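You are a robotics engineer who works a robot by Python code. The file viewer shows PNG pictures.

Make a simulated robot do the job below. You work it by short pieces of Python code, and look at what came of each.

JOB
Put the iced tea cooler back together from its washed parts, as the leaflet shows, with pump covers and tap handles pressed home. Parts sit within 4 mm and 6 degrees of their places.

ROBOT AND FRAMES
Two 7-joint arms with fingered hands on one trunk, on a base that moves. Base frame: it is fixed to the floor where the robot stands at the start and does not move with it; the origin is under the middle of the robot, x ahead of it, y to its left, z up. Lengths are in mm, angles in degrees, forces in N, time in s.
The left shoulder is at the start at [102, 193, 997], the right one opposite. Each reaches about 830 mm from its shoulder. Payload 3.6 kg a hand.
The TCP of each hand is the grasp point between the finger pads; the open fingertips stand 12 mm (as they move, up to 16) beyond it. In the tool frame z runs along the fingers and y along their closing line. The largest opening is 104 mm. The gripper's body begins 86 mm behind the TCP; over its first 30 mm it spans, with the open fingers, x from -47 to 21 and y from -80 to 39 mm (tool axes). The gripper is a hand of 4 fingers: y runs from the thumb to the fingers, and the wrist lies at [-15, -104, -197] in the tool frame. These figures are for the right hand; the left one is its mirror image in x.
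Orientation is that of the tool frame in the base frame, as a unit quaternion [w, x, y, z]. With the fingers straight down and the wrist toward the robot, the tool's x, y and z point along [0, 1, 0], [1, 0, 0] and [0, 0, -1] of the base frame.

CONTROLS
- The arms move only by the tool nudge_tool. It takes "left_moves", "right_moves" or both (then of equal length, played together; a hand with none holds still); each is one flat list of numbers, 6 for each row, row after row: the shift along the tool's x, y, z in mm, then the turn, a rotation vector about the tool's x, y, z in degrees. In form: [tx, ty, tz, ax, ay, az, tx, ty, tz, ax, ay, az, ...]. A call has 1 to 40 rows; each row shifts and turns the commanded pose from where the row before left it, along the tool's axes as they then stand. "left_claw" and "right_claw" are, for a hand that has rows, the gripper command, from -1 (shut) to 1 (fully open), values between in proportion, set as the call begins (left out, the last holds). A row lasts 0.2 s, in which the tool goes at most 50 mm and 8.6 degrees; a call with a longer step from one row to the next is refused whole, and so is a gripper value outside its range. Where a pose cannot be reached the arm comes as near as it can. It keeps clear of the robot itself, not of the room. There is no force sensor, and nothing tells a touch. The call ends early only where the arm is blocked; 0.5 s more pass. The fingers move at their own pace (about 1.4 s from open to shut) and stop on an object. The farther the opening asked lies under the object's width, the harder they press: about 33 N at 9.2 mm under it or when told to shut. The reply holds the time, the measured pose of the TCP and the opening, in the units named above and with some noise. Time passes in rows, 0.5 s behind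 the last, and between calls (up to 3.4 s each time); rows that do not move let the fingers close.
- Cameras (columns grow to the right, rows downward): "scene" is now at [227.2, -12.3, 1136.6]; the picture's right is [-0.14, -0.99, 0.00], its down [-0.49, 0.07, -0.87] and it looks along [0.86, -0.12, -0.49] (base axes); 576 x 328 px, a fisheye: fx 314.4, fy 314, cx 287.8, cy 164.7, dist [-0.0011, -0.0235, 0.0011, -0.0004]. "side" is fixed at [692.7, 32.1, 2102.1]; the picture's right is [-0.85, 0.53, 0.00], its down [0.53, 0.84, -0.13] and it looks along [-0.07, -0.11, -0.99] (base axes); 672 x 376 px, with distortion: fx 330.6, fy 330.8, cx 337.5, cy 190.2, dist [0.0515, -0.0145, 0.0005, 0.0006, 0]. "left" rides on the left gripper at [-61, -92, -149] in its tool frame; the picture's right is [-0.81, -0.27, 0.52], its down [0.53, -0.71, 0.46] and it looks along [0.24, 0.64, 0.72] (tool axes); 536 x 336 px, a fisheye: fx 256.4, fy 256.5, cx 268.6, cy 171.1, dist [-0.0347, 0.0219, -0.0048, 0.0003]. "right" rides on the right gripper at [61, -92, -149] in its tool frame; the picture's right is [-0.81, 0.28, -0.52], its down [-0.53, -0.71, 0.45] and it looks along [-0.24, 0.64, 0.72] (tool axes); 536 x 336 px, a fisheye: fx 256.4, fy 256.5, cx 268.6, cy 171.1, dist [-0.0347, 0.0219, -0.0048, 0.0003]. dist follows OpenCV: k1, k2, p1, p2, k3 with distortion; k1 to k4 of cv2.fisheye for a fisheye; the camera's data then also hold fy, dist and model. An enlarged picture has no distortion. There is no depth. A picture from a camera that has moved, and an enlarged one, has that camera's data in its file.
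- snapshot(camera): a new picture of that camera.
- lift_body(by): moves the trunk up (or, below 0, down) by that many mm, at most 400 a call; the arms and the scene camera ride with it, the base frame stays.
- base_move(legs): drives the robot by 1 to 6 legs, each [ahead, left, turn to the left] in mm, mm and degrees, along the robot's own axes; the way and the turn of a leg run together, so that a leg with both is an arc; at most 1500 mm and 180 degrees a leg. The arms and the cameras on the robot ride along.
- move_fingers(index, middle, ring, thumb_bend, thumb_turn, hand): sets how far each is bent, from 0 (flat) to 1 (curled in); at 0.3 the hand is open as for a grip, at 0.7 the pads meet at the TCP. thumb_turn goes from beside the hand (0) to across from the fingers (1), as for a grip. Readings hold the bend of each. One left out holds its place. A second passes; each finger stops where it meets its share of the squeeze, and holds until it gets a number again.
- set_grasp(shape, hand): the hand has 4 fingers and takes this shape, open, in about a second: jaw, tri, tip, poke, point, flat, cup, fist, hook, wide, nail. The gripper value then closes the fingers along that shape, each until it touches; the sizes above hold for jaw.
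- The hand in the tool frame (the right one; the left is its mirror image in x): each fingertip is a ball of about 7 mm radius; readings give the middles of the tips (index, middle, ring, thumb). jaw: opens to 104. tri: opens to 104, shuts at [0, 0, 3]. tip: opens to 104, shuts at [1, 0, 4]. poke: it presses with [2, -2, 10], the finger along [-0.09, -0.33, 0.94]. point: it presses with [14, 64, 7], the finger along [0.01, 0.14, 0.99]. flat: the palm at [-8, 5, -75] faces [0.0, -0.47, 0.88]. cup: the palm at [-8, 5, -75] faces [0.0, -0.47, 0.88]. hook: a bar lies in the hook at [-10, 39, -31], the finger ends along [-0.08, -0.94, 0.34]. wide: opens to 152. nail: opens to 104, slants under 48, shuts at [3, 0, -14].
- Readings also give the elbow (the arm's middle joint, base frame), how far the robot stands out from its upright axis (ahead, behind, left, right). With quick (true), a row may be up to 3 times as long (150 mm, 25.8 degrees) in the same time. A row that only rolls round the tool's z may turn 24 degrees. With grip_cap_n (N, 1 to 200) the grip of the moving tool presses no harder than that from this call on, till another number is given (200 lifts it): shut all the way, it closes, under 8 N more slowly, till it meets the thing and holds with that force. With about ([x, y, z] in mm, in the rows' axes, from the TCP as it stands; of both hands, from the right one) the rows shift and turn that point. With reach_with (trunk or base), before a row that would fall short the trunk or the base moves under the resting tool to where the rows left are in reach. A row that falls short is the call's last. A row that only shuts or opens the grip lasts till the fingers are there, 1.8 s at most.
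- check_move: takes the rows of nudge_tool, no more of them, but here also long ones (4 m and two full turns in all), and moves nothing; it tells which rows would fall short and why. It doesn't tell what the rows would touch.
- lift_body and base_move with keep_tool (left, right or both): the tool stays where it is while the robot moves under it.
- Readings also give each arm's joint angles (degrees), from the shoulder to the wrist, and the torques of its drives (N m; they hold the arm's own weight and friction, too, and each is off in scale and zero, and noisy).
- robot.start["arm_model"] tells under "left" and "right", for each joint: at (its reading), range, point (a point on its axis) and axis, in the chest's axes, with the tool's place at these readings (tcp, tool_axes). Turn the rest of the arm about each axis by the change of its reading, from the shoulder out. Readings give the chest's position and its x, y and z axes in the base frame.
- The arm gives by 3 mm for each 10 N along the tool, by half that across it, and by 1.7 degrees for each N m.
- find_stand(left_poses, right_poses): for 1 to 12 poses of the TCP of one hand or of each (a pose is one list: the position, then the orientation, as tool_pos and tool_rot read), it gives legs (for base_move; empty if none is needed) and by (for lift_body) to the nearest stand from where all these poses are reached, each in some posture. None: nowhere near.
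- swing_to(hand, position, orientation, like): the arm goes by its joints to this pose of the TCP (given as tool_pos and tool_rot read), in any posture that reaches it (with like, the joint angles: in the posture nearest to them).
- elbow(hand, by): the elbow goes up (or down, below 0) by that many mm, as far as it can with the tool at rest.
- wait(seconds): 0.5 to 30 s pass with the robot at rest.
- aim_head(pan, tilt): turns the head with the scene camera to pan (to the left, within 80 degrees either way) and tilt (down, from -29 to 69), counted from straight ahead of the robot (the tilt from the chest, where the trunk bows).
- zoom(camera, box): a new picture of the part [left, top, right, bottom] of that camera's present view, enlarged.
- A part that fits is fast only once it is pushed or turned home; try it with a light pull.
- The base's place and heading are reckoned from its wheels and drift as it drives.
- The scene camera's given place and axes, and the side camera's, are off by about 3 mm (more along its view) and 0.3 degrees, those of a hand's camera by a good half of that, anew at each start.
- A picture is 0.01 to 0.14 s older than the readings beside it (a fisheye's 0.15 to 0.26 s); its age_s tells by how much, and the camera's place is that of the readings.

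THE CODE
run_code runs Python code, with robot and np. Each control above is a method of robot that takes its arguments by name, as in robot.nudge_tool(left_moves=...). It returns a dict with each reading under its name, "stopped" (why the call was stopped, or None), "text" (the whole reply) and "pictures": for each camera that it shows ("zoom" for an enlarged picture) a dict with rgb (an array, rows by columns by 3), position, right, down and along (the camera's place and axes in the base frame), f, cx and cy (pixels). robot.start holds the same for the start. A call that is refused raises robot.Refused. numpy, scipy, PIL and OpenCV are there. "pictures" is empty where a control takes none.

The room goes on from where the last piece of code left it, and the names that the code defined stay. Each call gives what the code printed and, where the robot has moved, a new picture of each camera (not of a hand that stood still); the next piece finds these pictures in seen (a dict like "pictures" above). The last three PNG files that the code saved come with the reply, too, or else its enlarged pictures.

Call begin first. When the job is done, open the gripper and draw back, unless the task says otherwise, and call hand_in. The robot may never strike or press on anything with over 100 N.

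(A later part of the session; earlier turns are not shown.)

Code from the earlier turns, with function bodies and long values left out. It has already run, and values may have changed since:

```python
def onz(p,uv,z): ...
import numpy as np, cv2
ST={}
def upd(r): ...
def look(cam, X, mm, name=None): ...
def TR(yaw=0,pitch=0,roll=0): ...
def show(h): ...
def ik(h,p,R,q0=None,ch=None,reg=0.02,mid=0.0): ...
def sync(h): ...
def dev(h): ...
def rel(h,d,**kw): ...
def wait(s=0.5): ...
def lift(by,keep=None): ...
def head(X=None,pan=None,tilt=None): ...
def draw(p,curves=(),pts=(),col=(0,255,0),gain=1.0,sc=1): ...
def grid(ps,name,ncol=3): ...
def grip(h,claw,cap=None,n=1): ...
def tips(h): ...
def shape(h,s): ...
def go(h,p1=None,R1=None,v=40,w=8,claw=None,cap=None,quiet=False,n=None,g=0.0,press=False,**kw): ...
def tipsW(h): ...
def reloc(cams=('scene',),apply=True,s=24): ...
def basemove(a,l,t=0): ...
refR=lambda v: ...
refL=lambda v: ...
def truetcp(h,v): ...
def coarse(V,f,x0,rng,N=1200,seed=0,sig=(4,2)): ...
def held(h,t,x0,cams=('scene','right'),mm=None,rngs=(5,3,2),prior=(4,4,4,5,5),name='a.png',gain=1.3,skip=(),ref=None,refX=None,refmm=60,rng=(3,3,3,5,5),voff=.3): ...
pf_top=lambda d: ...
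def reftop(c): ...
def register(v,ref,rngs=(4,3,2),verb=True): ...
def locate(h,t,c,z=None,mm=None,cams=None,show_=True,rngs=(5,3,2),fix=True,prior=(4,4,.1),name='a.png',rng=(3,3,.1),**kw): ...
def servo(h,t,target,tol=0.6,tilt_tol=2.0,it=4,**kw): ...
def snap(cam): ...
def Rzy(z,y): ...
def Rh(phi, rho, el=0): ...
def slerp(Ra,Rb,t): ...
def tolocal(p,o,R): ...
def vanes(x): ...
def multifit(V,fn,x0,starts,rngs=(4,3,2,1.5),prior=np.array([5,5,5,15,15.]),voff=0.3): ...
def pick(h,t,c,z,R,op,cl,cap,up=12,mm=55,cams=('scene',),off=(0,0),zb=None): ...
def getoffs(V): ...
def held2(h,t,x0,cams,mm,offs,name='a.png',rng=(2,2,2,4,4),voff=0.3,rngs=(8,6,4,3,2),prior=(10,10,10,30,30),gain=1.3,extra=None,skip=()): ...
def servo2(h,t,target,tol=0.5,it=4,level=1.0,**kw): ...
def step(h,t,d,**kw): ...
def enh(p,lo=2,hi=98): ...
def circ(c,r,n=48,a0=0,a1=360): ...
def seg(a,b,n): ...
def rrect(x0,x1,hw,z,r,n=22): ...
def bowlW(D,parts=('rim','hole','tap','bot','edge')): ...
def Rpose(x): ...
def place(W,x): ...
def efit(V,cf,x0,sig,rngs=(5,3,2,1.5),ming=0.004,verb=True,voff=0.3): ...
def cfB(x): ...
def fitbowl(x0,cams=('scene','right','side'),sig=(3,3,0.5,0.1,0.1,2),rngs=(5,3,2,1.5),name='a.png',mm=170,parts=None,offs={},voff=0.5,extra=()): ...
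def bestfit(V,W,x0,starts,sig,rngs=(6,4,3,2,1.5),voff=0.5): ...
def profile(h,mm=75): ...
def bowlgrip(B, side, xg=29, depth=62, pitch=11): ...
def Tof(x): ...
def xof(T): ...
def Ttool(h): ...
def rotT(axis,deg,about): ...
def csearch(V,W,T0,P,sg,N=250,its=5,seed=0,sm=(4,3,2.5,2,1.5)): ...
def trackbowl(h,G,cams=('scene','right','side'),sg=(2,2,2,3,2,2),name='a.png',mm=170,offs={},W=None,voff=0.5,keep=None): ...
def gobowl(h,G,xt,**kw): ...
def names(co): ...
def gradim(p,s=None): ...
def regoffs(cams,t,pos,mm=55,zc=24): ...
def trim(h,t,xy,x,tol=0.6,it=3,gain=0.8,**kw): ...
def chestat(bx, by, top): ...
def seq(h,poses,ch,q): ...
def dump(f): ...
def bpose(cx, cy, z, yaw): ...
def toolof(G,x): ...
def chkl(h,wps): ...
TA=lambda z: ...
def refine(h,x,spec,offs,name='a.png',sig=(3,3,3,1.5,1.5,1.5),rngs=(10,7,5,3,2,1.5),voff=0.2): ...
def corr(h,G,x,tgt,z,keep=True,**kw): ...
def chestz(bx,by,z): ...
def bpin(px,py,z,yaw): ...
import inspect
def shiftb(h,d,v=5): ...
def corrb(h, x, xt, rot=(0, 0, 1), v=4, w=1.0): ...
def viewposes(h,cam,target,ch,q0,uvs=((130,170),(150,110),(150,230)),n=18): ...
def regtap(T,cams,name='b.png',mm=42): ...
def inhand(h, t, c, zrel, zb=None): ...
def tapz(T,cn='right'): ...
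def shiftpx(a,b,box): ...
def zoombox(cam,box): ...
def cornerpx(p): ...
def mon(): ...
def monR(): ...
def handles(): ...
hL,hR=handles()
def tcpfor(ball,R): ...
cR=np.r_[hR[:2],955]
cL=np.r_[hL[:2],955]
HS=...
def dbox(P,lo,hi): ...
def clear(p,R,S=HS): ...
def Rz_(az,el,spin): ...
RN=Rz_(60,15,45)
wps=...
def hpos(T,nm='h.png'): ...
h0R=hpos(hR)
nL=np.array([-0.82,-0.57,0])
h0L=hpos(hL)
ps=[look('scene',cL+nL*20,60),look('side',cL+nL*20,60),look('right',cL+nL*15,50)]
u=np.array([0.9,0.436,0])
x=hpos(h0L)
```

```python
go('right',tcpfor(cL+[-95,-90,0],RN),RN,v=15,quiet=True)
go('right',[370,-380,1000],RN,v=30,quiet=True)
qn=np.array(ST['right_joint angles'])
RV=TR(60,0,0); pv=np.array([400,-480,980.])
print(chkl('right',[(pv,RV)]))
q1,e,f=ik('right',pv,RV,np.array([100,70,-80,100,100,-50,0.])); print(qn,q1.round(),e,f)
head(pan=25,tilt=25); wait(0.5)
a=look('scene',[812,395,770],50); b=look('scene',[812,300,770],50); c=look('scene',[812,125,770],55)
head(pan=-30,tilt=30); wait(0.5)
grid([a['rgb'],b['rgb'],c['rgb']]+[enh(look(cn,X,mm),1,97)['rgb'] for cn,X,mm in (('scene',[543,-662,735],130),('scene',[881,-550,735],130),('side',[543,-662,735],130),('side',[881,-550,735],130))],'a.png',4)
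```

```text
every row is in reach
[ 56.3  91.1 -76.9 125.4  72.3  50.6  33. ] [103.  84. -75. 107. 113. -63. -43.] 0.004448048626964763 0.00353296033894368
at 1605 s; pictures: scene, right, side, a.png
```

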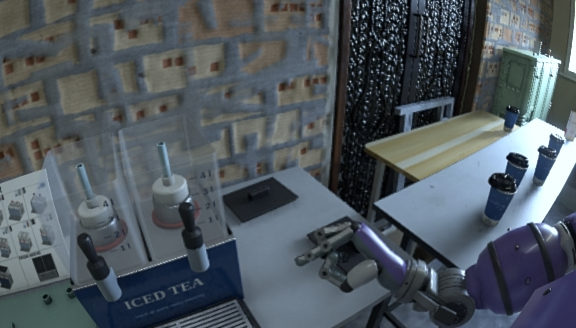

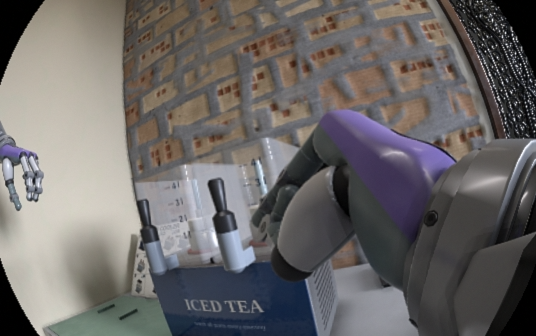

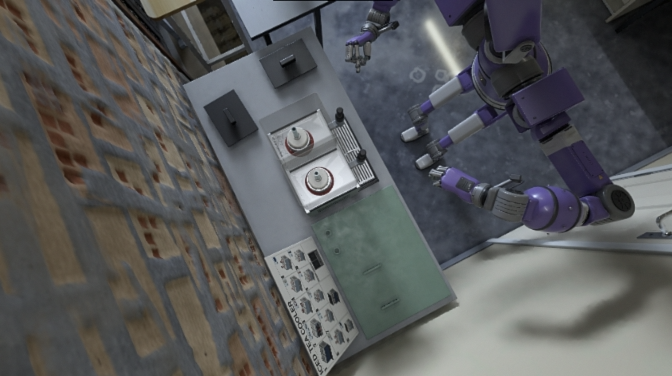

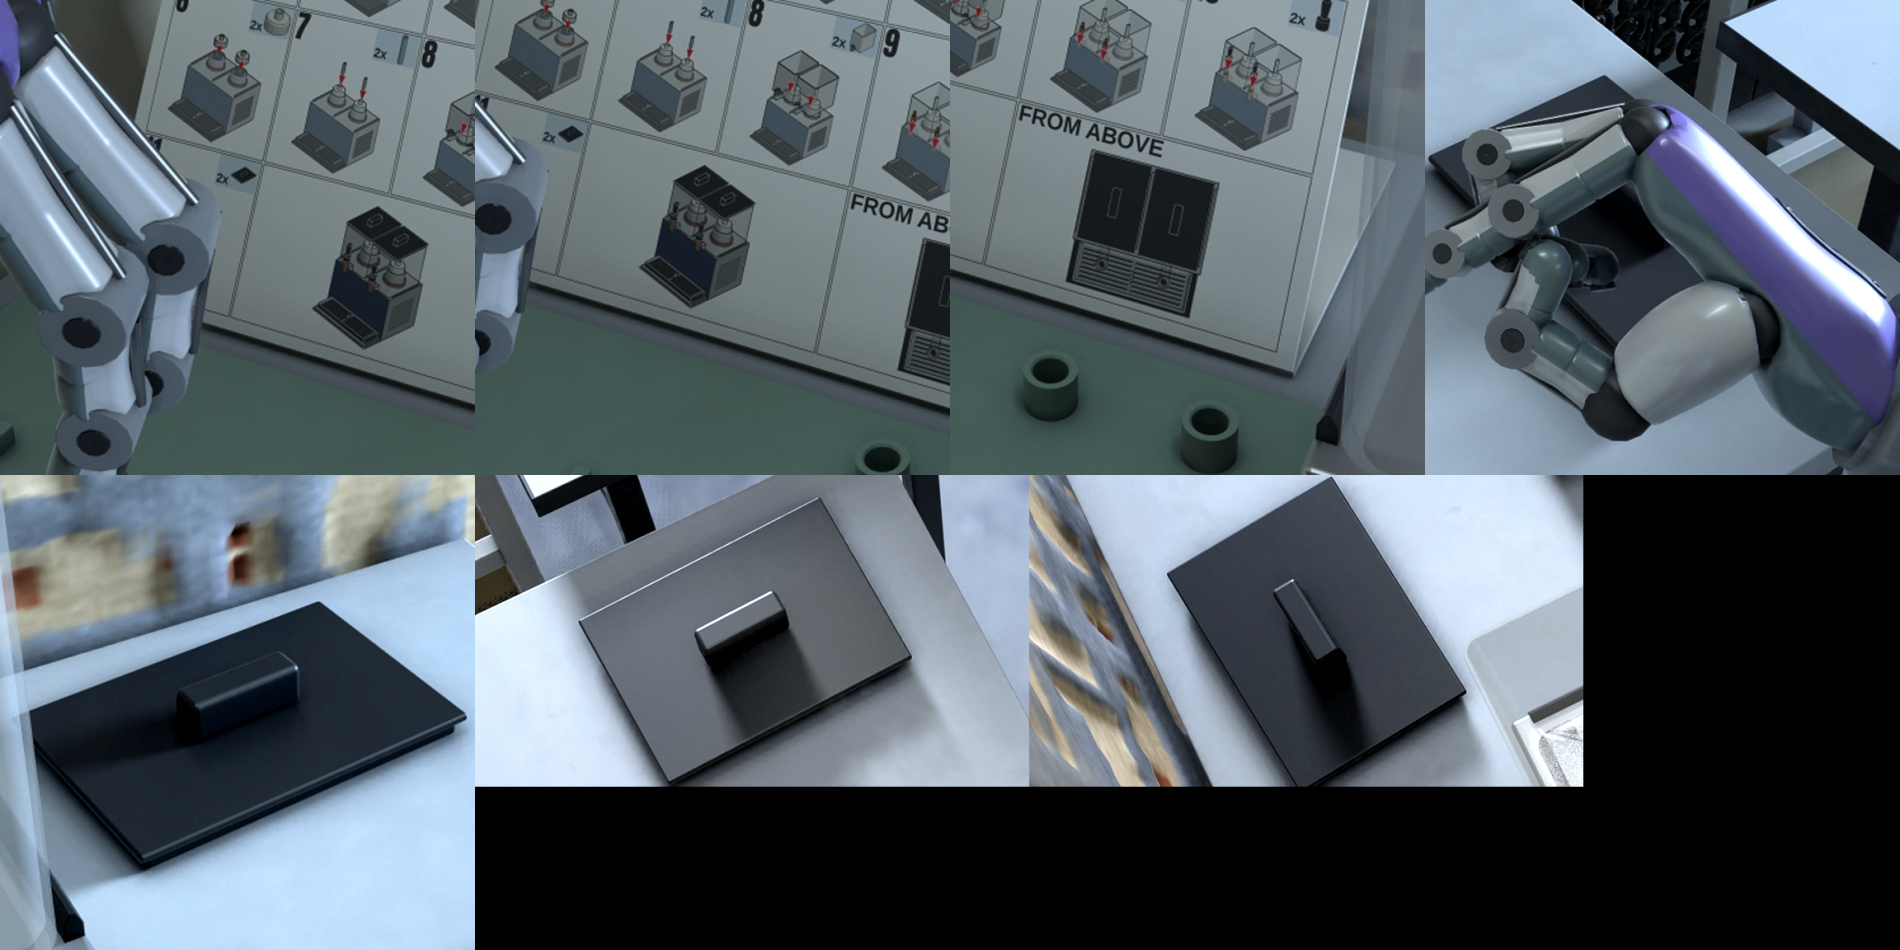

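```python
go('right',pv,RV,v=30,w=7)
shape('right','jaw')
shape('left','fist')
print(chkl('left',[(np.array([290,240,1120.]),TR(-60,-25,0))]))
go('left',[290,240,1120],TR(-60,-25,0),v=30,w=7)
lift(50); sync('left'); sync('right')
print(ST['stands out'])
r=basemove(0,-170,0)
r=basemove(150,0,0)
head(pan=25,tilt=30); wait(0.5); reloc()
sync('left'); sync('right'); show('left'); show('right')
```

```text
right p [ 400.8 -479.2  980.9] ypr [59.85  0.07  0.22] w 0.0 elb [  88. -656. 1125.] q [62, 78, -26, 107, -74, 72, 141]
   dev [0.8 0.8 0.9] [ 0.05  0.22 -0.15]
every row is in reach
left p [ 288.9  239.3 1118.2] ypr [-60.07 -25.09   0.15] w 95.9 elb [ -65.  327. 1211.] q [102, 114, -67, 102, 156, -76, -74]
   dev [-1.1 -0.7 -1.8] [-0.01 -0.16 -0.  ]
chest [  -6.09 -162.29 1236.  ] [-460.0, 77.0]
[512.0, 260.0, 640.0, 558.0]
base [ -41.92 -336.01    0.  ] -0.30304093251269393
base [ 103.52 -333.41    0.  ] -0.6030409325126938
reloc [-3.29  3.57 -0.04 -0.01] [('scene', 97), ('scene', 21)] med px 0.07
left p [ 435.9   69.7 1169.8] ypr [-60.23 -24.93   0.09] w 95.9 elb [  81.  160. 1263.] q [97, 111, -67, 101, 155, -75, -73]
right p [ 545.8 -650.  1028.7] ypr [59.81  0.04  0.11] w 103.8 elb [ 235. -825. 1163.] q [59, 74, -27, 104, -78, 75, 141]
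at 1622 s; pictures: scene, right, left, side, 5067_zoom.png, 5070_zoom.png
```

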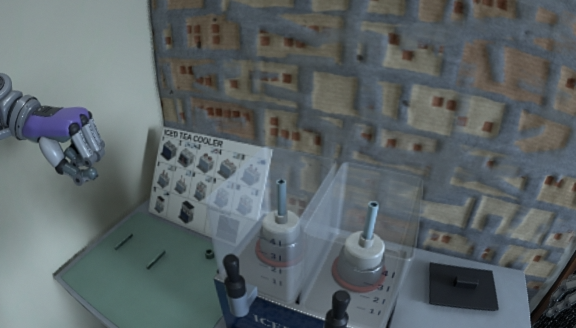

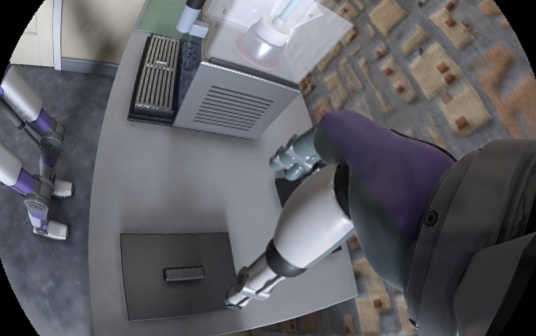

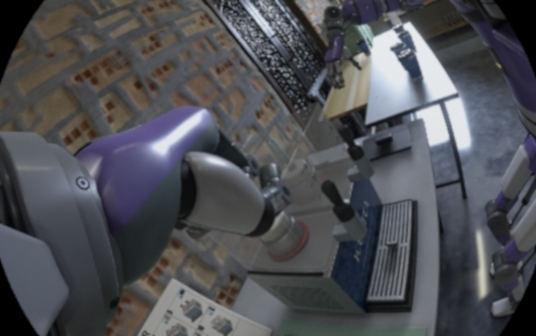

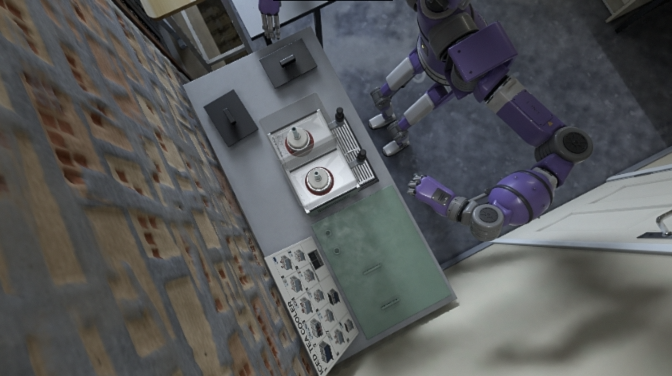

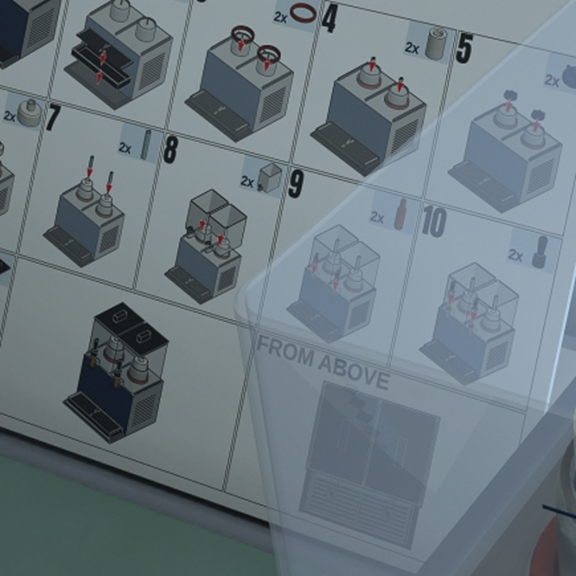

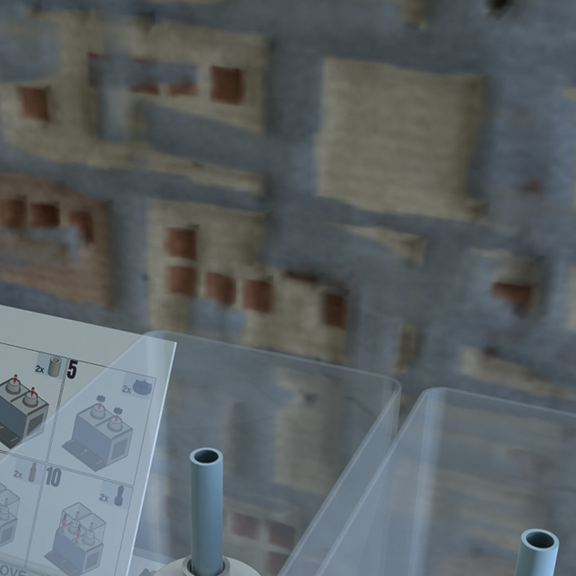

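```python
head(pan=-40,tilt=42); wait(0.5)
VL=[look(cn,[543,-662,738],120) for cn in ('scene','side','right')]
grid([enh(p,1,90)['rgb'] for p in VL],'a.png',3)
VH=[look(cn,[543,-662,748],40) for cn in ('scene','side','right')]
grid([enh(p,1,99)['rgb'] for p in VH],'b.png',3)
```

```text
at 1624 s; pictures: scene, side, a.png, b.png
```

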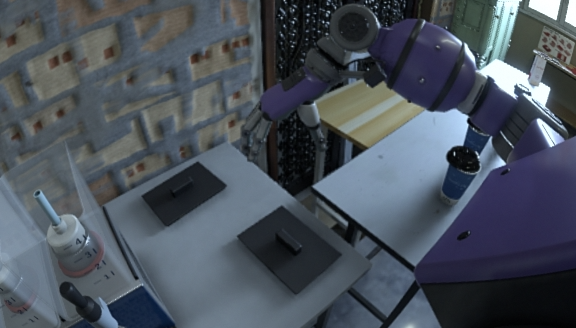

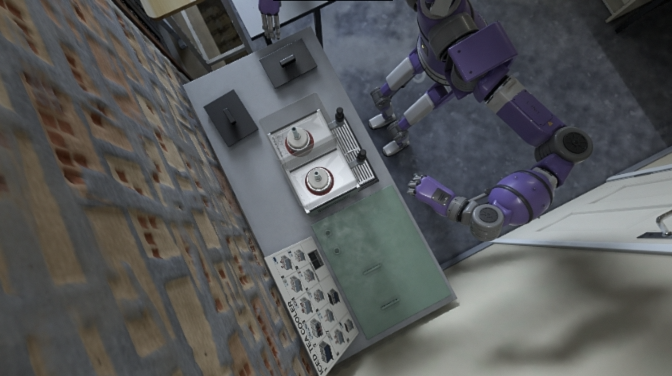

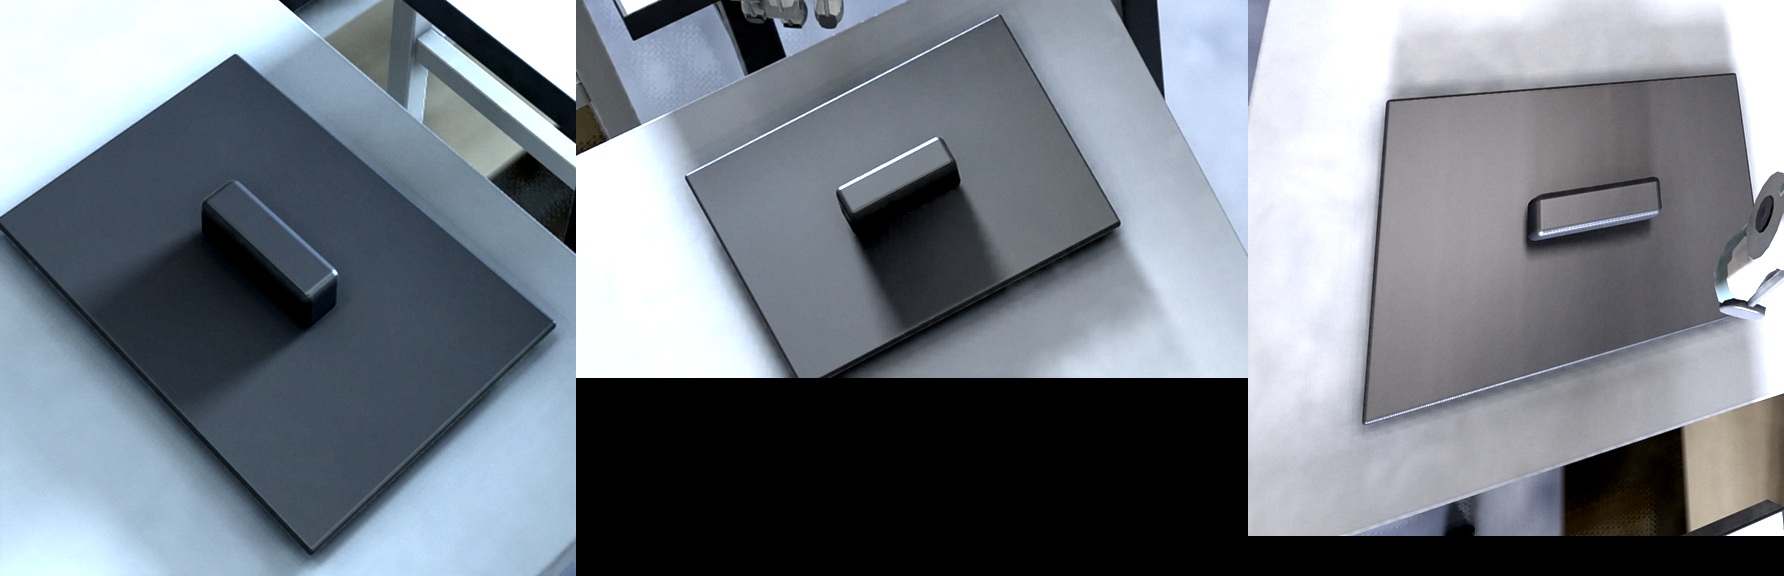

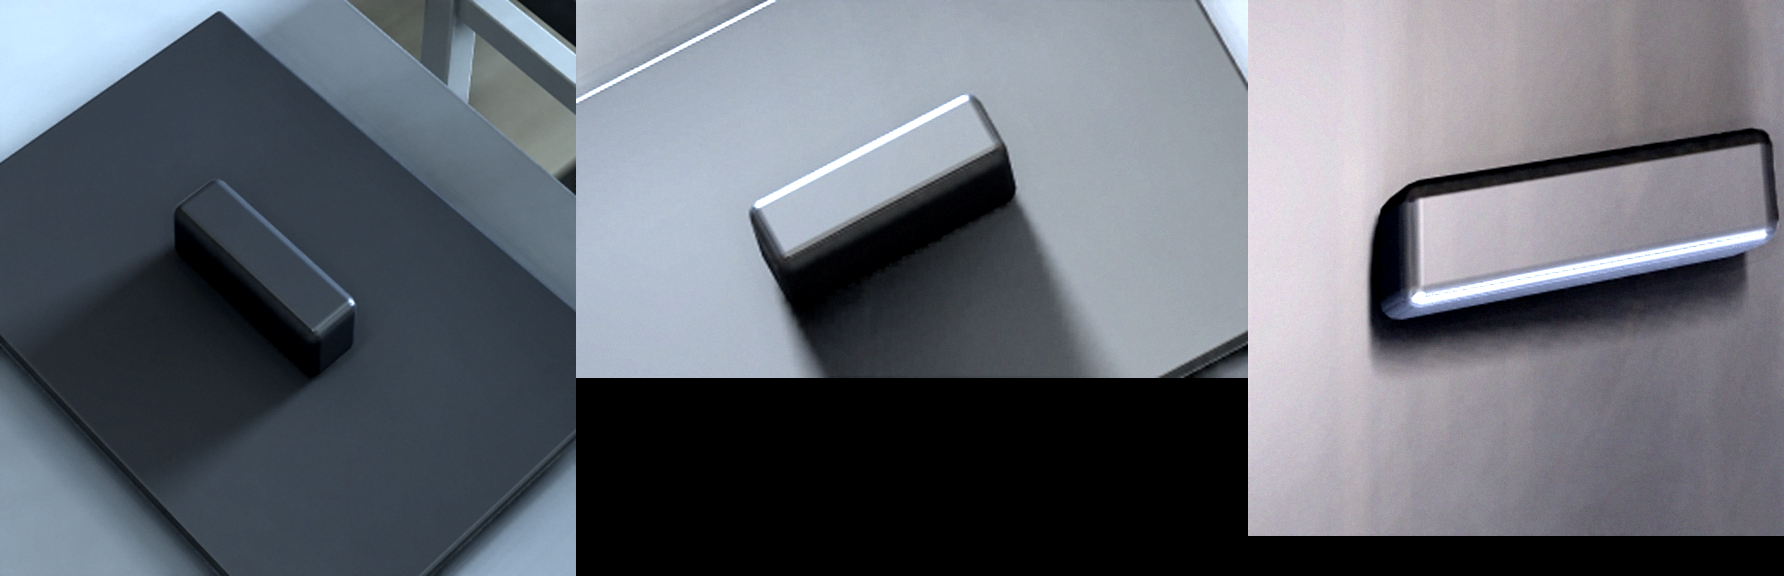

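```python
def tri3(obs):
    A=np.zeros((3,3)); b=np.zeros(3)
    for p,uv in obs:
        o=np.array(p['position']); d=onz(p,uv,700)-o; d/=np.linalg.norm(d); M=np.eye(3)-np.outer(d,d); A+=M; b+=M@o
    return np.linalg.solve(A,b)
s_,d_,r_=VL
print(tri3([(s_,(236,55)),(d_,(110,178))]).round(1),tri3([(s_,(555,324)),(d_,(424,16)),(r_,(116,425))]).round(1),tri3([(s_,(310,550)),(d_,(544,222)),(r_,(140,100))]).round(1),tri3([(s_,(0,217)),(r_,(487,74))]).round(1))
s_,d_,r_=VH
print([tri3([(s_,a),(r_,b)]).round(1) for a,b in (((216,182),(517,230)),((348,301),(174,292)),((316,332),(172,199)),((183,207),(512,143)))])
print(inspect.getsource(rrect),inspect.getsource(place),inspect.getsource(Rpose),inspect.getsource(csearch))
grid([enh(look('scene',[436,-585,730],15),1,70)['rgb'],enh(look('scene',[800,-445,730],15),1,70)['rgb'],enh(look('left',[436,-585,730],25),1,70)['rgb']],'a.png')
```

```text
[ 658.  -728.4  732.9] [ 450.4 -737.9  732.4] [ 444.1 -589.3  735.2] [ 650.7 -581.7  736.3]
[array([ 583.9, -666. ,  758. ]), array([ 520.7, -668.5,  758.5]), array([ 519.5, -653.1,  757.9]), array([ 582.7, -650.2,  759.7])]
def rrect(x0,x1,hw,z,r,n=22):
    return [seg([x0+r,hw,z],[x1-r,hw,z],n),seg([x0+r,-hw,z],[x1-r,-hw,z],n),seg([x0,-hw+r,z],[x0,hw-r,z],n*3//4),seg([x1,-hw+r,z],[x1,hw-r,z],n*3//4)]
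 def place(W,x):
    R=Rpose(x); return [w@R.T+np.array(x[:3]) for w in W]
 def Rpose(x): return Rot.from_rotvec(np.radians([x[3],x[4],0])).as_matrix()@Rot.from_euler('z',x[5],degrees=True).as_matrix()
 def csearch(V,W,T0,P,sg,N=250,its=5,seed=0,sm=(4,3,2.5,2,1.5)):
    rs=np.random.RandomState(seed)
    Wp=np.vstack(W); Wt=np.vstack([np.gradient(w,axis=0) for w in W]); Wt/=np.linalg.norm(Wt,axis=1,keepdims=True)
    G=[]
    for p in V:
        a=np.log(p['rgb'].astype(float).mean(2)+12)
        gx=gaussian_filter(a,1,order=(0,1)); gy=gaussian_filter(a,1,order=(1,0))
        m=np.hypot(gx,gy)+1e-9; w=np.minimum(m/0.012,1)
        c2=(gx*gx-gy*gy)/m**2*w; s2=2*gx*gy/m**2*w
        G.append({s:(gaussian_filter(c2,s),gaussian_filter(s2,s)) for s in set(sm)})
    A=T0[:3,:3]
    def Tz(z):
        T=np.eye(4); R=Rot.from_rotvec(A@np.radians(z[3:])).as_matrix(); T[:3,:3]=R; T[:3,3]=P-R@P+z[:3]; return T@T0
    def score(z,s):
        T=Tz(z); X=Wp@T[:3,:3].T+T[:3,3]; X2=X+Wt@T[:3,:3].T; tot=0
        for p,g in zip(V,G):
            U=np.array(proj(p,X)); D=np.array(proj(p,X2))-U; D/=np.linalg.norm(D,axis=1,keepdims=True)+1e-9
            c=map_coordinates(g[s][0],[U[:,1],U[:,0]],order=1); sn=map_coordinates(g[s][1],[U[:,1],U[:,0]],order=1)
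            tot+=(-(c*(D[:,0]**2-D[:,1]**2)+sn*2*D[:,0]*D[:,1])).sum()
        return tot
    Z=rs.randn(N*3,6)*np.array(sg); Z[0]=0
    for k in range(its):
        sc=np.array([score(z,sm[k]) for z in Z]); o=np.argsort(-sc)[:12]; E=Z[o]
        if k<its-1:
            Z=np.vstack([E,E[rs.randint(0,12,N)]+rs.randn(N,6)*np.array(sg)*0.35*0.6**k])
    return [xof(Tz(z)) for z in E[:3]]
at 1624 s; pictures: a.png
```

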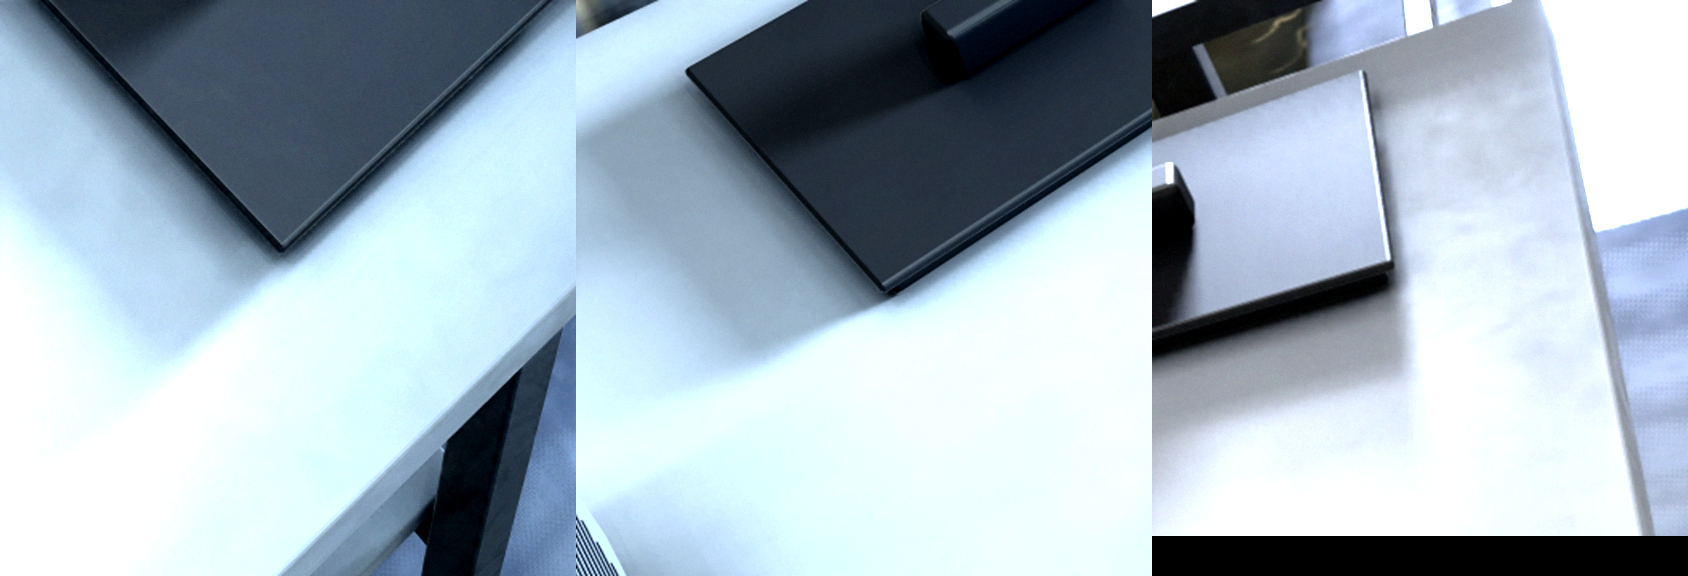

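```python
def lidW(a=104.6,b=74.8,ha=31.7,hb=7.8,hz=24.0,zo=-1.5):
    return rrect(-a,a,b,zo,4,28)+rrect(-ha,ha,hb,hz,1.5,12)
VL=[look(cn,[551,-659,738],135) for cn in ('scene','side','right')]+[look(cn,[551,-659,755],45) for cn in ('scene','right')]
z=efit(VL,lambda z:place(lidW(*z[4:]),[z[0],z[1],z[2],0,0,z[3]]),[551,-659.3,735,2.4,104.6,74.8,31.7,7.8,24],[3,3,2,1,1,1,1,1,1],rngs=(6,4,3,2,1.5),voff=1.0)
grid([draw(enh(p,1,95),curves=place(lidW(*z[4:]),[z[0],z[1],z[2],0,0,z[3]])) for p in VL],'a.png',3)
```

```text
efit [ 550.51 -658.53  737.74    2.47  103.91   73.42   31.54    7.95   24.34] [137, 129, 108, 84, 39] / 140 [-0.2  0.8 -0.1 -0.  -0.5 -0.1 -0.2  0.   1.2  0.1  0.6 -0.5  0.3 -0.9 -0.4]
at 1624 s; pictures: a.png
```

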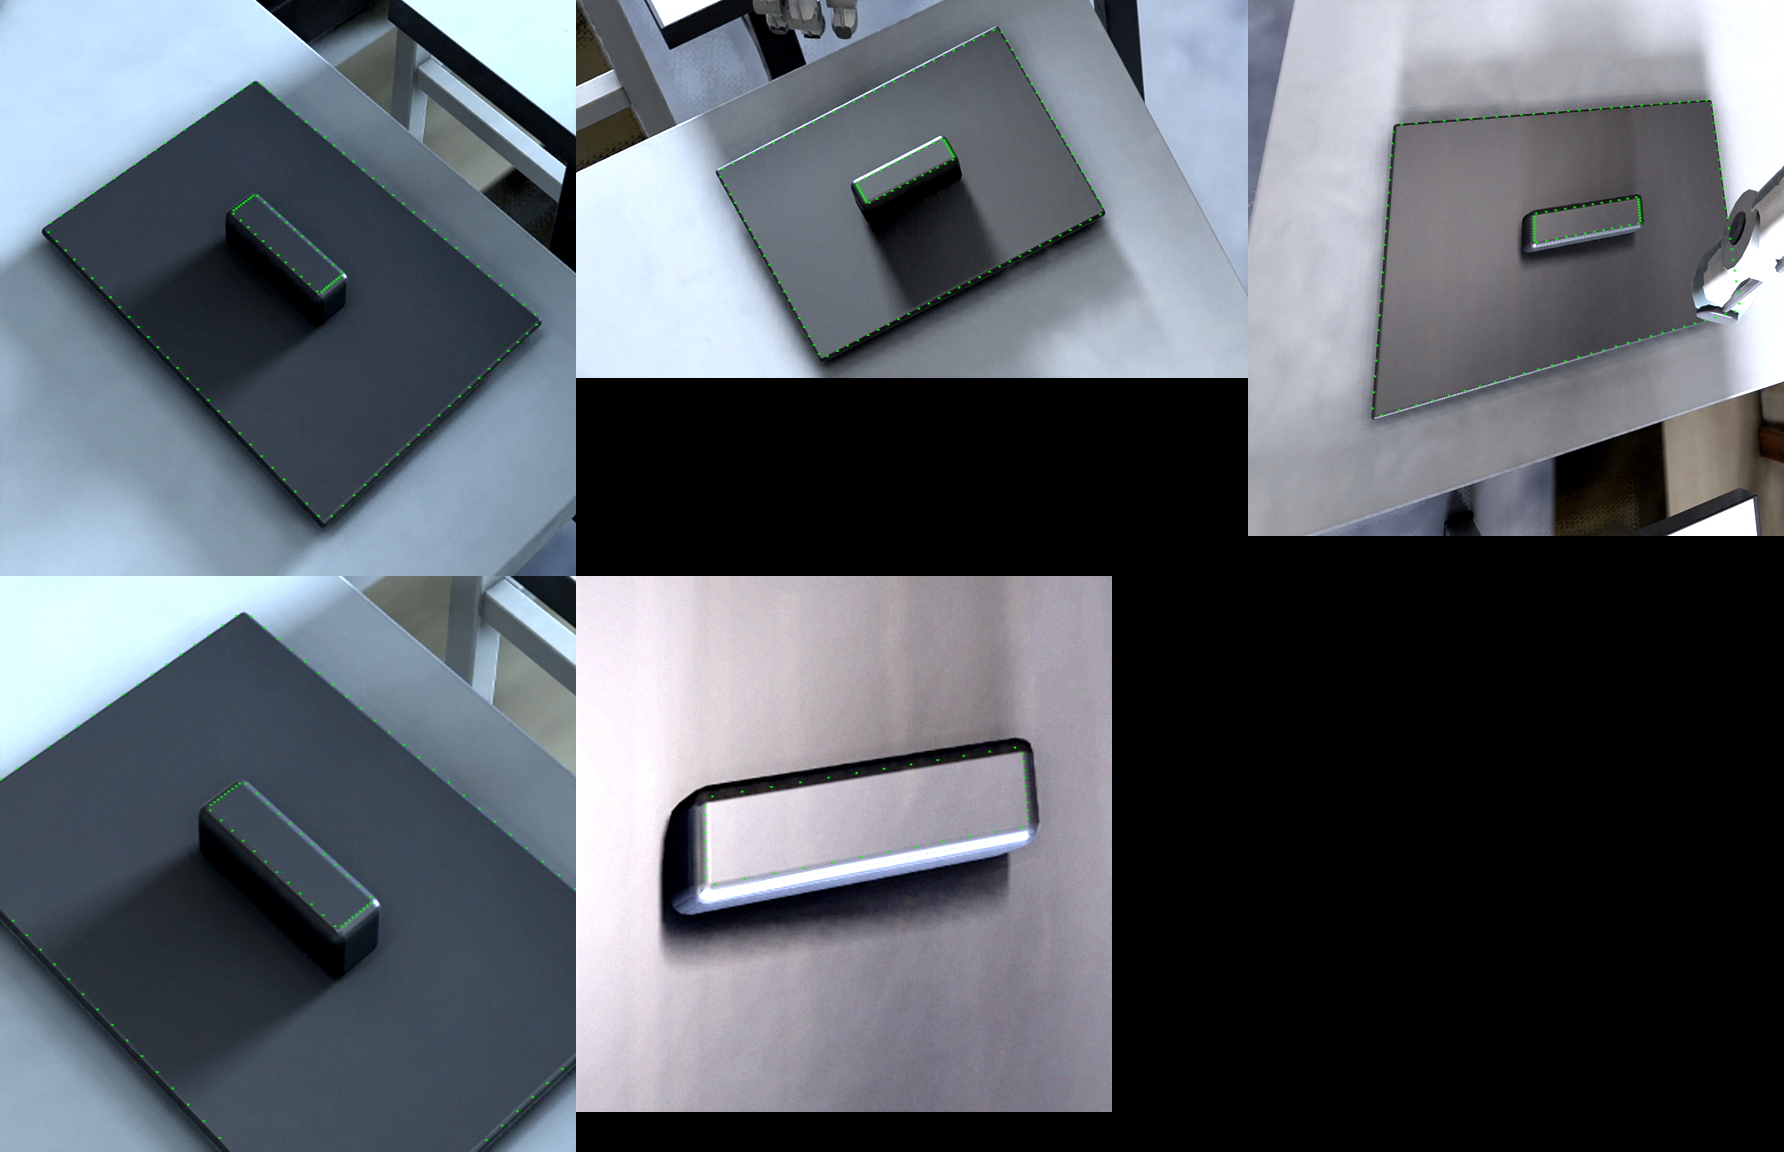

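```python
WLID=lidW(103.8,73.6,31.6,7.9,25.0,0.0)
shape('right','tri')
RL1=TR(92.5,0,0); RLt=TR(90.5,0,0)
wps=[(np.array([550.5,-658.5,900.]),RL1),(np.array([550.5,-658.5,749.5]),RL1),(np.array([550.5,-658.5,850.]),RL1),(np.array([590,-560,1050.]),RL1),(np.array([630,-480,1170.]),RLt),(np.array([651,-259,1170.]),RLt),(np.array([651,-259,1113.]),RLt)]
print(chkl('right',wps))
q=seq('right',wps,None,np.array(ST['right_joint angles']))
```

```text
every row is in reach
   [ 550. -658.  900.] [ 59.  58. -35.  81. -79.  88.  96.] err 0.0 0.0 elb [ 281. -782. 1101.] wr [ 570. -762. 1097.]
   [ 550. -658.  750.] [ 55.  45. -40.  57. -85.  78.  77.] err 0.0 0.0 elb [ 300. -735. 1046.] wr [ 570. -762.  947.]
   [ 550. -658.  850.] [ 57.  55. -37.  75. -81.  84.  91.] err 0.0 0.0 elb [ 283. -771. 1083.] wr [ 570. -762. 1047.]
   [ 590. -560. 1050.] [ 81.  48. -38.  87. -79.  98. 122.] err 0.0 0.0 elb [ 356. -748. 1136.] wr [ 610. -664. 1247.]
   [ 630. -480. 1170.] [102.  33. -42.  75. -81. 104. 134.] err 0.0 0.0 elb [ 428. -679. 1202.] wr [ 646. -584. 1367.]
   [ 651. -259. 1170.] [109.   4. -51.  58. -91.  92. 142.] err 0.0 0.0 elb [ 470. -527. 1232.] wr [ 667. -363. 1367.]
   [ 651. -259. 1113.] [102.   6. -53.  63. -93.  88. 142.] err 0.0 0.0 elb [ 467. -538. 1194.] wr [ 667. -363. 1310.]
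at 1625 s; pictures: scene, side
```

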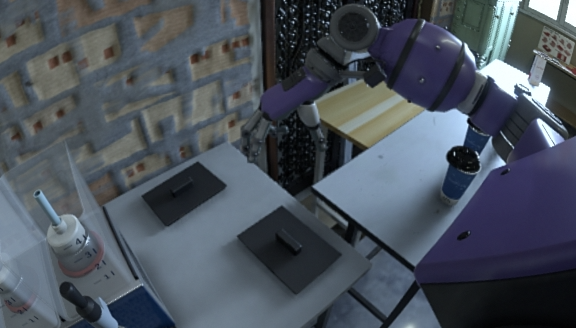

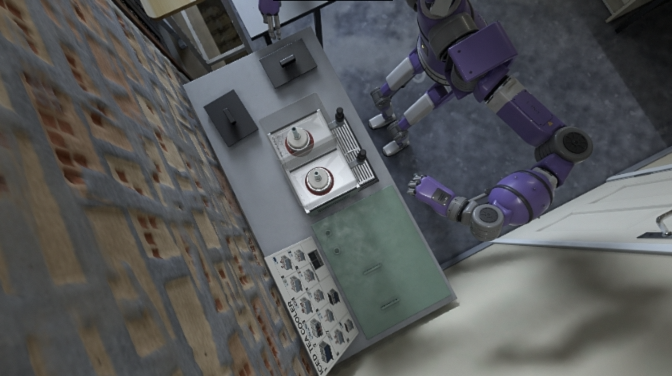

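```python
r=upd(robot.elbow(hand='right',by=70))
go('right',[550.5,-658.5,900],RL1,v=25,w=6,claw=-0.25,quiet=True)
go('right',[550.5,-658.5,795],RL1,v=15,g=0.6); wait(0.5)
def fitlid(x0,cams,offs={},mm=130,name='a.png',sig=(4,4,3,2,2,2),rngs=(6,4,3,2,1.5),voff=0.4,extra=[]):
    V=[]
    for cn in cams:
        p=dict(look(cn,np.array(x0[:3])+[0,0,5],mm)); p['position']=np.array(p['position'])+offs.get(cn,0); V.append(p)
    x=efit(V,lambda x:place(WLID,x),x0,sig,rngs=rngs,voff=voff)
    grid([draw(enh(p,1,95),curves=place(WLID,x)+extra) for p in V],name,3)
    return x,V
xl,V=fitlid(np.array([550.5,-658.5,736.2,0,0,2.5]),('right',),sig=(4,4,.1,.05,.05,1),voff=0.01)
tcp=truetcp('right',dict(V[0],sh=np.zeros(3))); print('lid - tcp',(xl[:3]-tcp).round(1), tips('right').round(1).tolist())
```

```text
right p [ 549.7 -658.8  796.9] ypr [92.58 -0.   -0.11] w 37.5 elb [ 322. -776. 1144.] q [85, 58, -94, 67, -50, 62, 75]
   dev [-0.8 -0.3  1.9] [ 0.01 -0.11  0.08]
efit [ 551.16 -659.78  736.07   -0.05   -0.      2.53] [78] / 140 [ 0. -0. -0.]
lid - tcp [  1.1  -0.3 -61.6] [[8.4, 26.2, 3.7], [-9.2, 26.6, 3.6], [-24.4, -7.0, -54.9], [0.1, -26.9, 2.7]]
at 1632 s; pictures: scene, right, side, a.png
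```

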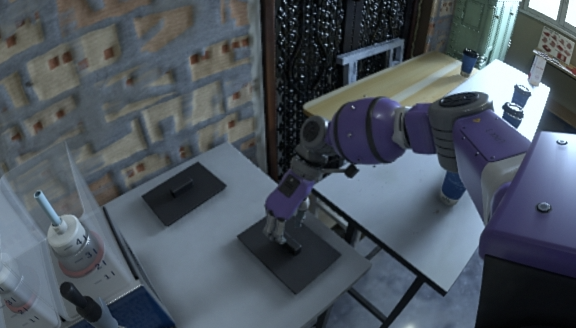

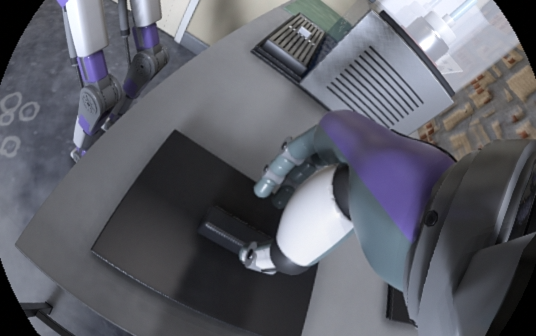

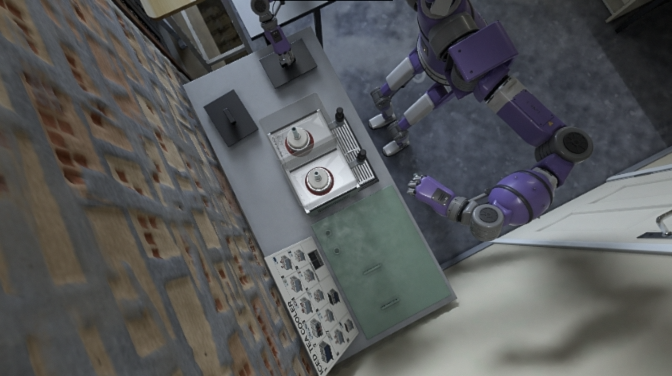

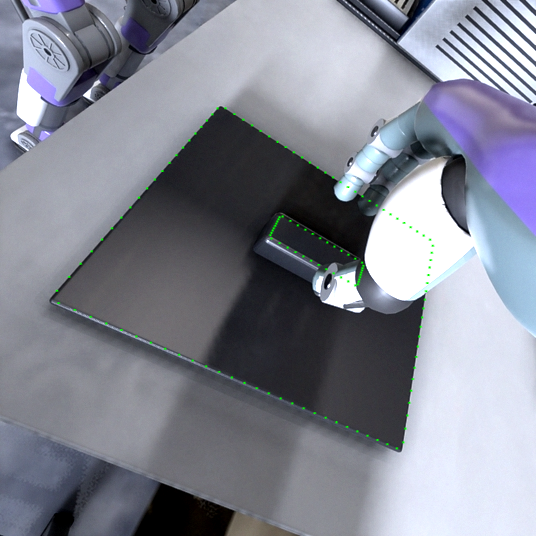

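```python
rel('right',[1.0,0,-25],v=8,quiet=True)
rel('right',[0,0,-22.3],v=4,quiet=True,press=True); show('right')
grip('right',-1,16,7); print(tips('right').round(1).tolist())
rel('right',[0,0,15],v=3,quiet=True); wait(0.6); show('right')
x,V=fitlid(np.array([550.5,-658.5,750.5,0,0,2.5]),('scene','right','side'),voff=0.8)
GL=np.linalg.inv(Ttool('right'))@Tof(x); print(GL.round(2))
```

```text
right p [ 551.  -657.8  749.9] ypr [92.58 -0.   -0.11] w 37.5 elb [ 334. -755. 1114.] q [79, 52, -93, 57, -48, 61, 69]
[[9.1, 15.2, 3.4], [-8.9, 16.6, 4.2], [-24.7, -4.1, -65.1], [-0.6, -16.2, 3.1]]
right p [ 550.6 -658.2  764.7] ypr [92.58 -0.   -0.11] w 16.4 elb [ 332. -764. 1120.] q [81, 54, -93, 60, -49, 61, 71]
efit [ 550.16 -657.75  750.59   -0.02   -0.25    3.03] [101, 83, 105] / 140 [ 0.3  0.2 -0.1 -0.1  0.6 -0.6 -0.2 -0.7  0.7]
[[-1.    0.01  0.    0.8 ]
 [ 0.01  1.    0.    0.97]
 [-0.    0.   -1.   13.25]
 [ 0.    0.    0.    1.  ]]
at 1639 s; pictures: scene, right, side, a.png
```

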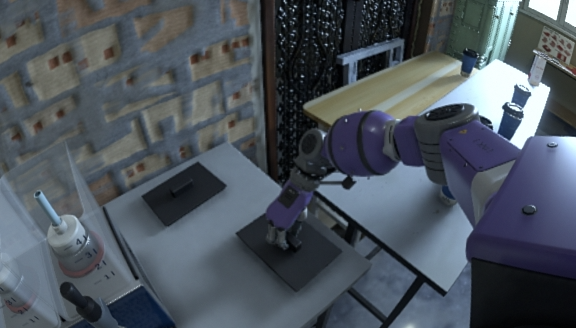

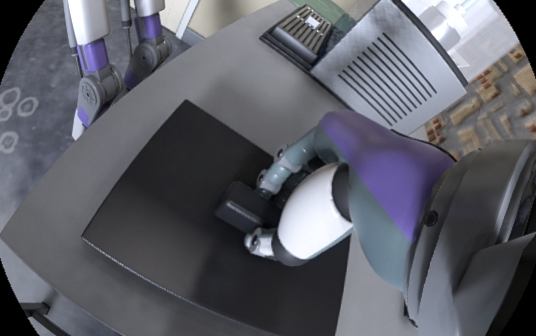

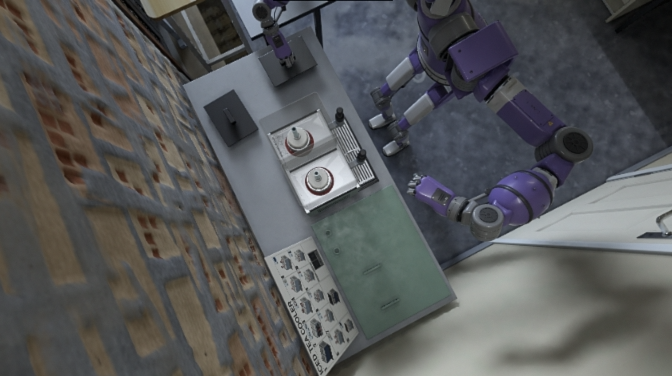

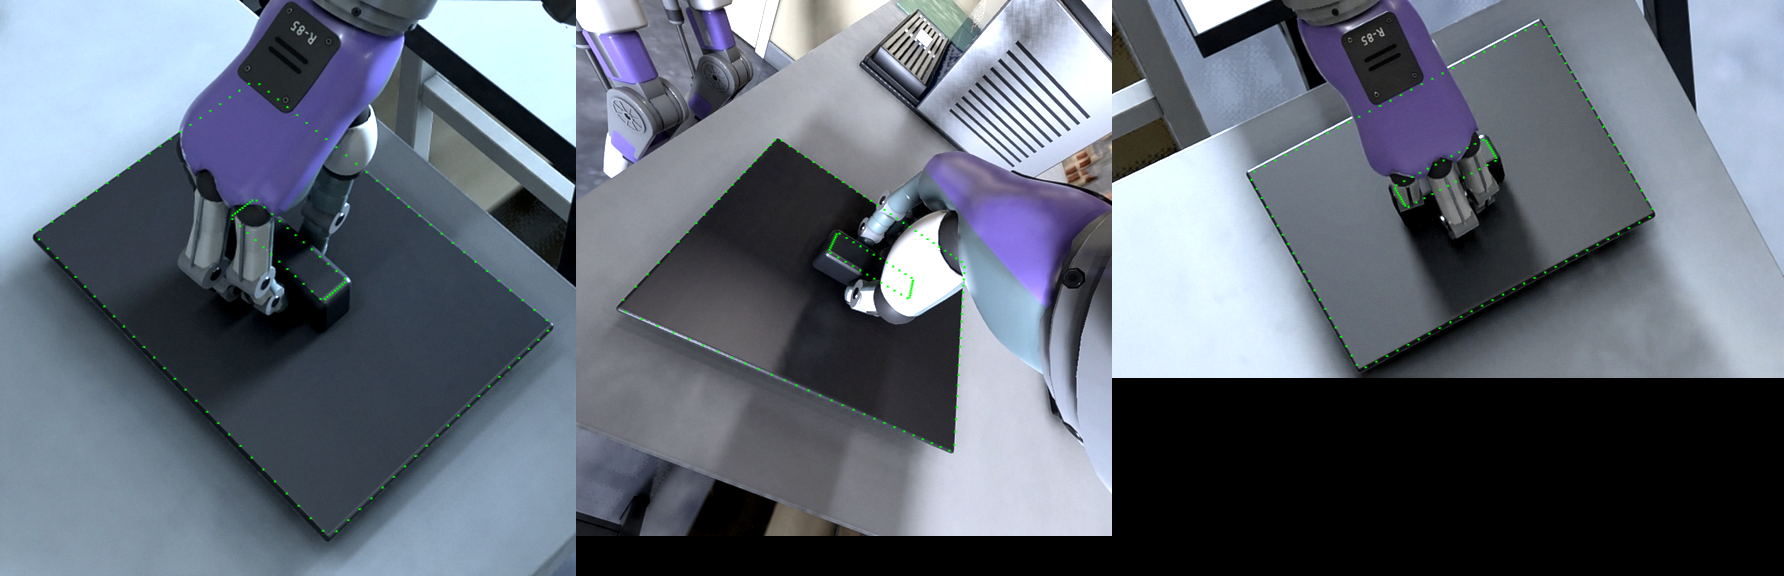

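```python
go('right',wps[2][0],RL1,v=12,quiet=True)
go('right',wps[3][0],RL1,v=18,quiet=True)
go('right',wps[4][0],RLt,v=15)
q0=np.array(ST['left_joint angles'])
o=viewposes('left',np.array([560,210,1140.]),[650,-259,1100],None,q0)
rl=np.array(robot.start['arm_model']['left']['range'])
for r in o[:8]: print(round(r[0]),r[1],r[2].round(),'z',r[3][:,2].round(2),r[4].round(),'margin',np.minimum(r[4]-rl[:,0],rl[:,1]-r[4]).min().round(),'elb',r[5].round(),'wr',r[6].round())
```

```text
right p [ 629.3 -481.1 1170.3] ypr [90.63  0.12  0.11] w 16.0 elb [ 398. -710. 1296.] q [127, 42, -88, 74, -52, 83, 125]
   dev [-0.7 -1.1  0.3] [-0.12  0.11  0.13]
208 (386, 230) [ 580.   51. 1047.] z [-0.04 -1.    0.09] [ 71.  77. -65.  63. 163. -75.  25.] margin 1.0 elb [ 244.  157. 1176.] wr [ 501.  256. 1088.]
213 (386, 230) [ 554.   45. 1055.] z [ 0.03 -0.99  0.16] [ 86.  82. -83.  70. 163. -76.  45.] margin 1.0 elb [ 226.  165. 1204.] wr [ 486.  252. 1108.]
217 (386, 230) [ 607.   56. 1048.] z [-0.09 -1.    0.  ] [ 69.  69. -58.  53. 163. -77.   7.] margin 1.0 elb [ 270.  143. 1153.] wr [ 523.  262. 1075.]
219 (386, 110) [ 688.   78. 1165.] z [ 0.63 -0.61 -0.48] [  99.   55.  -60.   24.  162.  -97. -121.] margin 2.0 elb [ 359.  100. 1201.] wr [ 589.  276. 1195.]
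220 (406, 170) [ 596.   66. 1029.] z [-0.27 -0.94 -0.21] [ 86.  62. -77.  34. 163. -91. -14.] margin 1.0 elb [ 319.  120. 1160.] wr [ 549.  278. 1081.]
220 (406, 170) [ 563.   59. 1032.] z [-0.29 -0.96 -0.05] [ 85.  69. -82.  48. 163. -89.   5.] margin 1.0 elb [ 285.  142. 1174.] wr [ 527.  274. 1084.]
223 (386, 230) [ 633.   60. 1058.] z [-0.1  -0.99 -0.1 ] [ 74.  61. -55.  39. 163. -83. -12.] margin 1.0 elb [ 307.  121. 1140.] wr [ 548.  267. 1070.]
225 (386, 110) [ 670.   72. 1197.] z [ 0.75 -0.6  -0.28] [  89.   62.  -47.   42.  163.  -93. -135.] margin 1.0 elb [ 321.  125. 1186.] wr [ 570.  272. 1206.]
at 1647 s; pictures: scene, right, side
```

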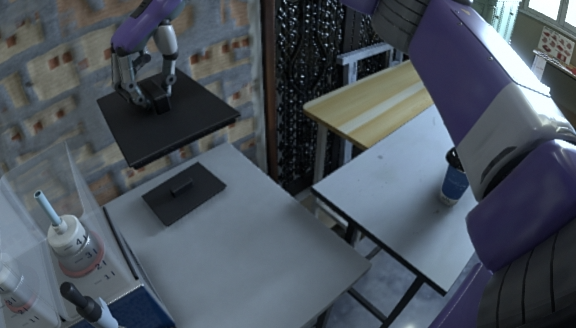

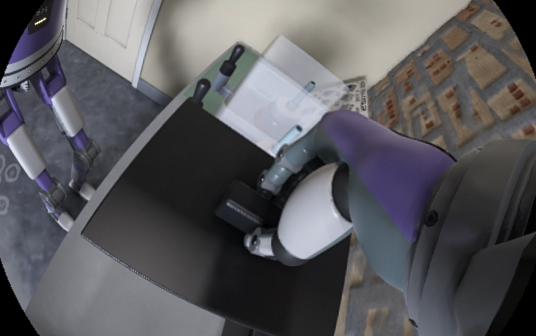

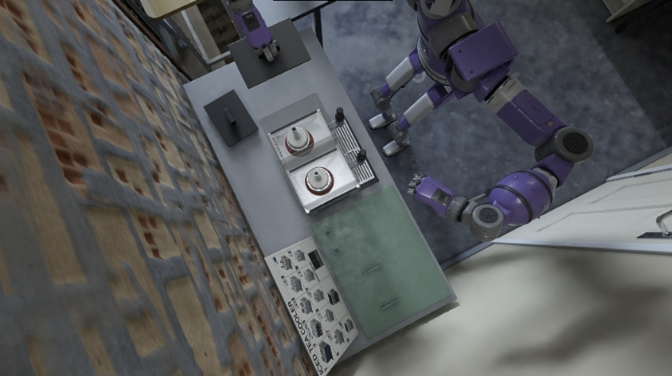

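```python
print(np.round(look('left',[650,-259,1100],200)['position']))
res_=[]
for cam in ([400,150,1135.],[440,80,1135.],[360,100,1135.],[330,20,1135.]):
    o=viewposes('left',np.array(cam),[650,-259,1100],None,q0,uvs=((130,170),(150,100),(150,240),(190,70)),n=24)
    for r in o:
        m=np.minimum(r[4]-rl[:,0],rl[:,1]-r[4]).min()
        S=HS*[-1,1,1,1]
        if m>=8 and clear(r[2],r[3],S)>45: res_.append((r[0],cam,r,m))
res_.sort(key=lambda t:t[0])
for c,cam,r,m in res_[:8]: print(round(c),cam,r[1],r[2].round(),'z',r[3][:,2].round(2),r[4].round(),'margin',m.round(),'elb',r[5].round(),'wr',r[6].round())
```

```text
[ 308.  166. 1265.]
200 [330, 20, 1135.0] (386, 100) [ 515.    7. 1125.] z [ 0.76 -0.16 -0.63] [ 127.  121. -111.  133.  152.  -10.  -89.] margin 11.0 elb [  32.  143. 1186.] wr [ 318.  100. 1177.]
219 [360, 100, 1135.0] (346, 70) [ 532.   45. 1177.] z [ 0.95  0.01 -0.32] [ 138.  120. -110.  124.  151.  -28. -126.] margin 13.0 elb [  48.  146. 1165.] wr [ 334.  144. 1210.]
253 [360, 100, 1135.0] (346, 70) [ 520.   33. 1201.] z [ 0.99  0.02 -0.12] [ 148.  125. -114.  128.  146.  -30. -136.] margin 16.0 elb [  41.  133. 1131.] wr [ 320.  132. 1210.]
266 [360, 100, 1135.0] (386, 100) [ 490.    5. 1227.] z [ 0.99 -0.15  0.07] [ 159.  130. -118.  128.  153.  -44. -147.] margin 11.0 elb [  46.  116. 1089.] wr [ 312.  138. 1202.]
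285 [360, 100, 1135.0] (346, 70) [ 503.   17. 1220.] z [1.   0.01 0.09] [ 157.  131. -117.  132.  142.  -35. -146.] margin 12.0 elb [  39.  114. 1092.] wr [ 305.  121. 1204.]
at 1647 s; pictures: 5140_zoom.png
```

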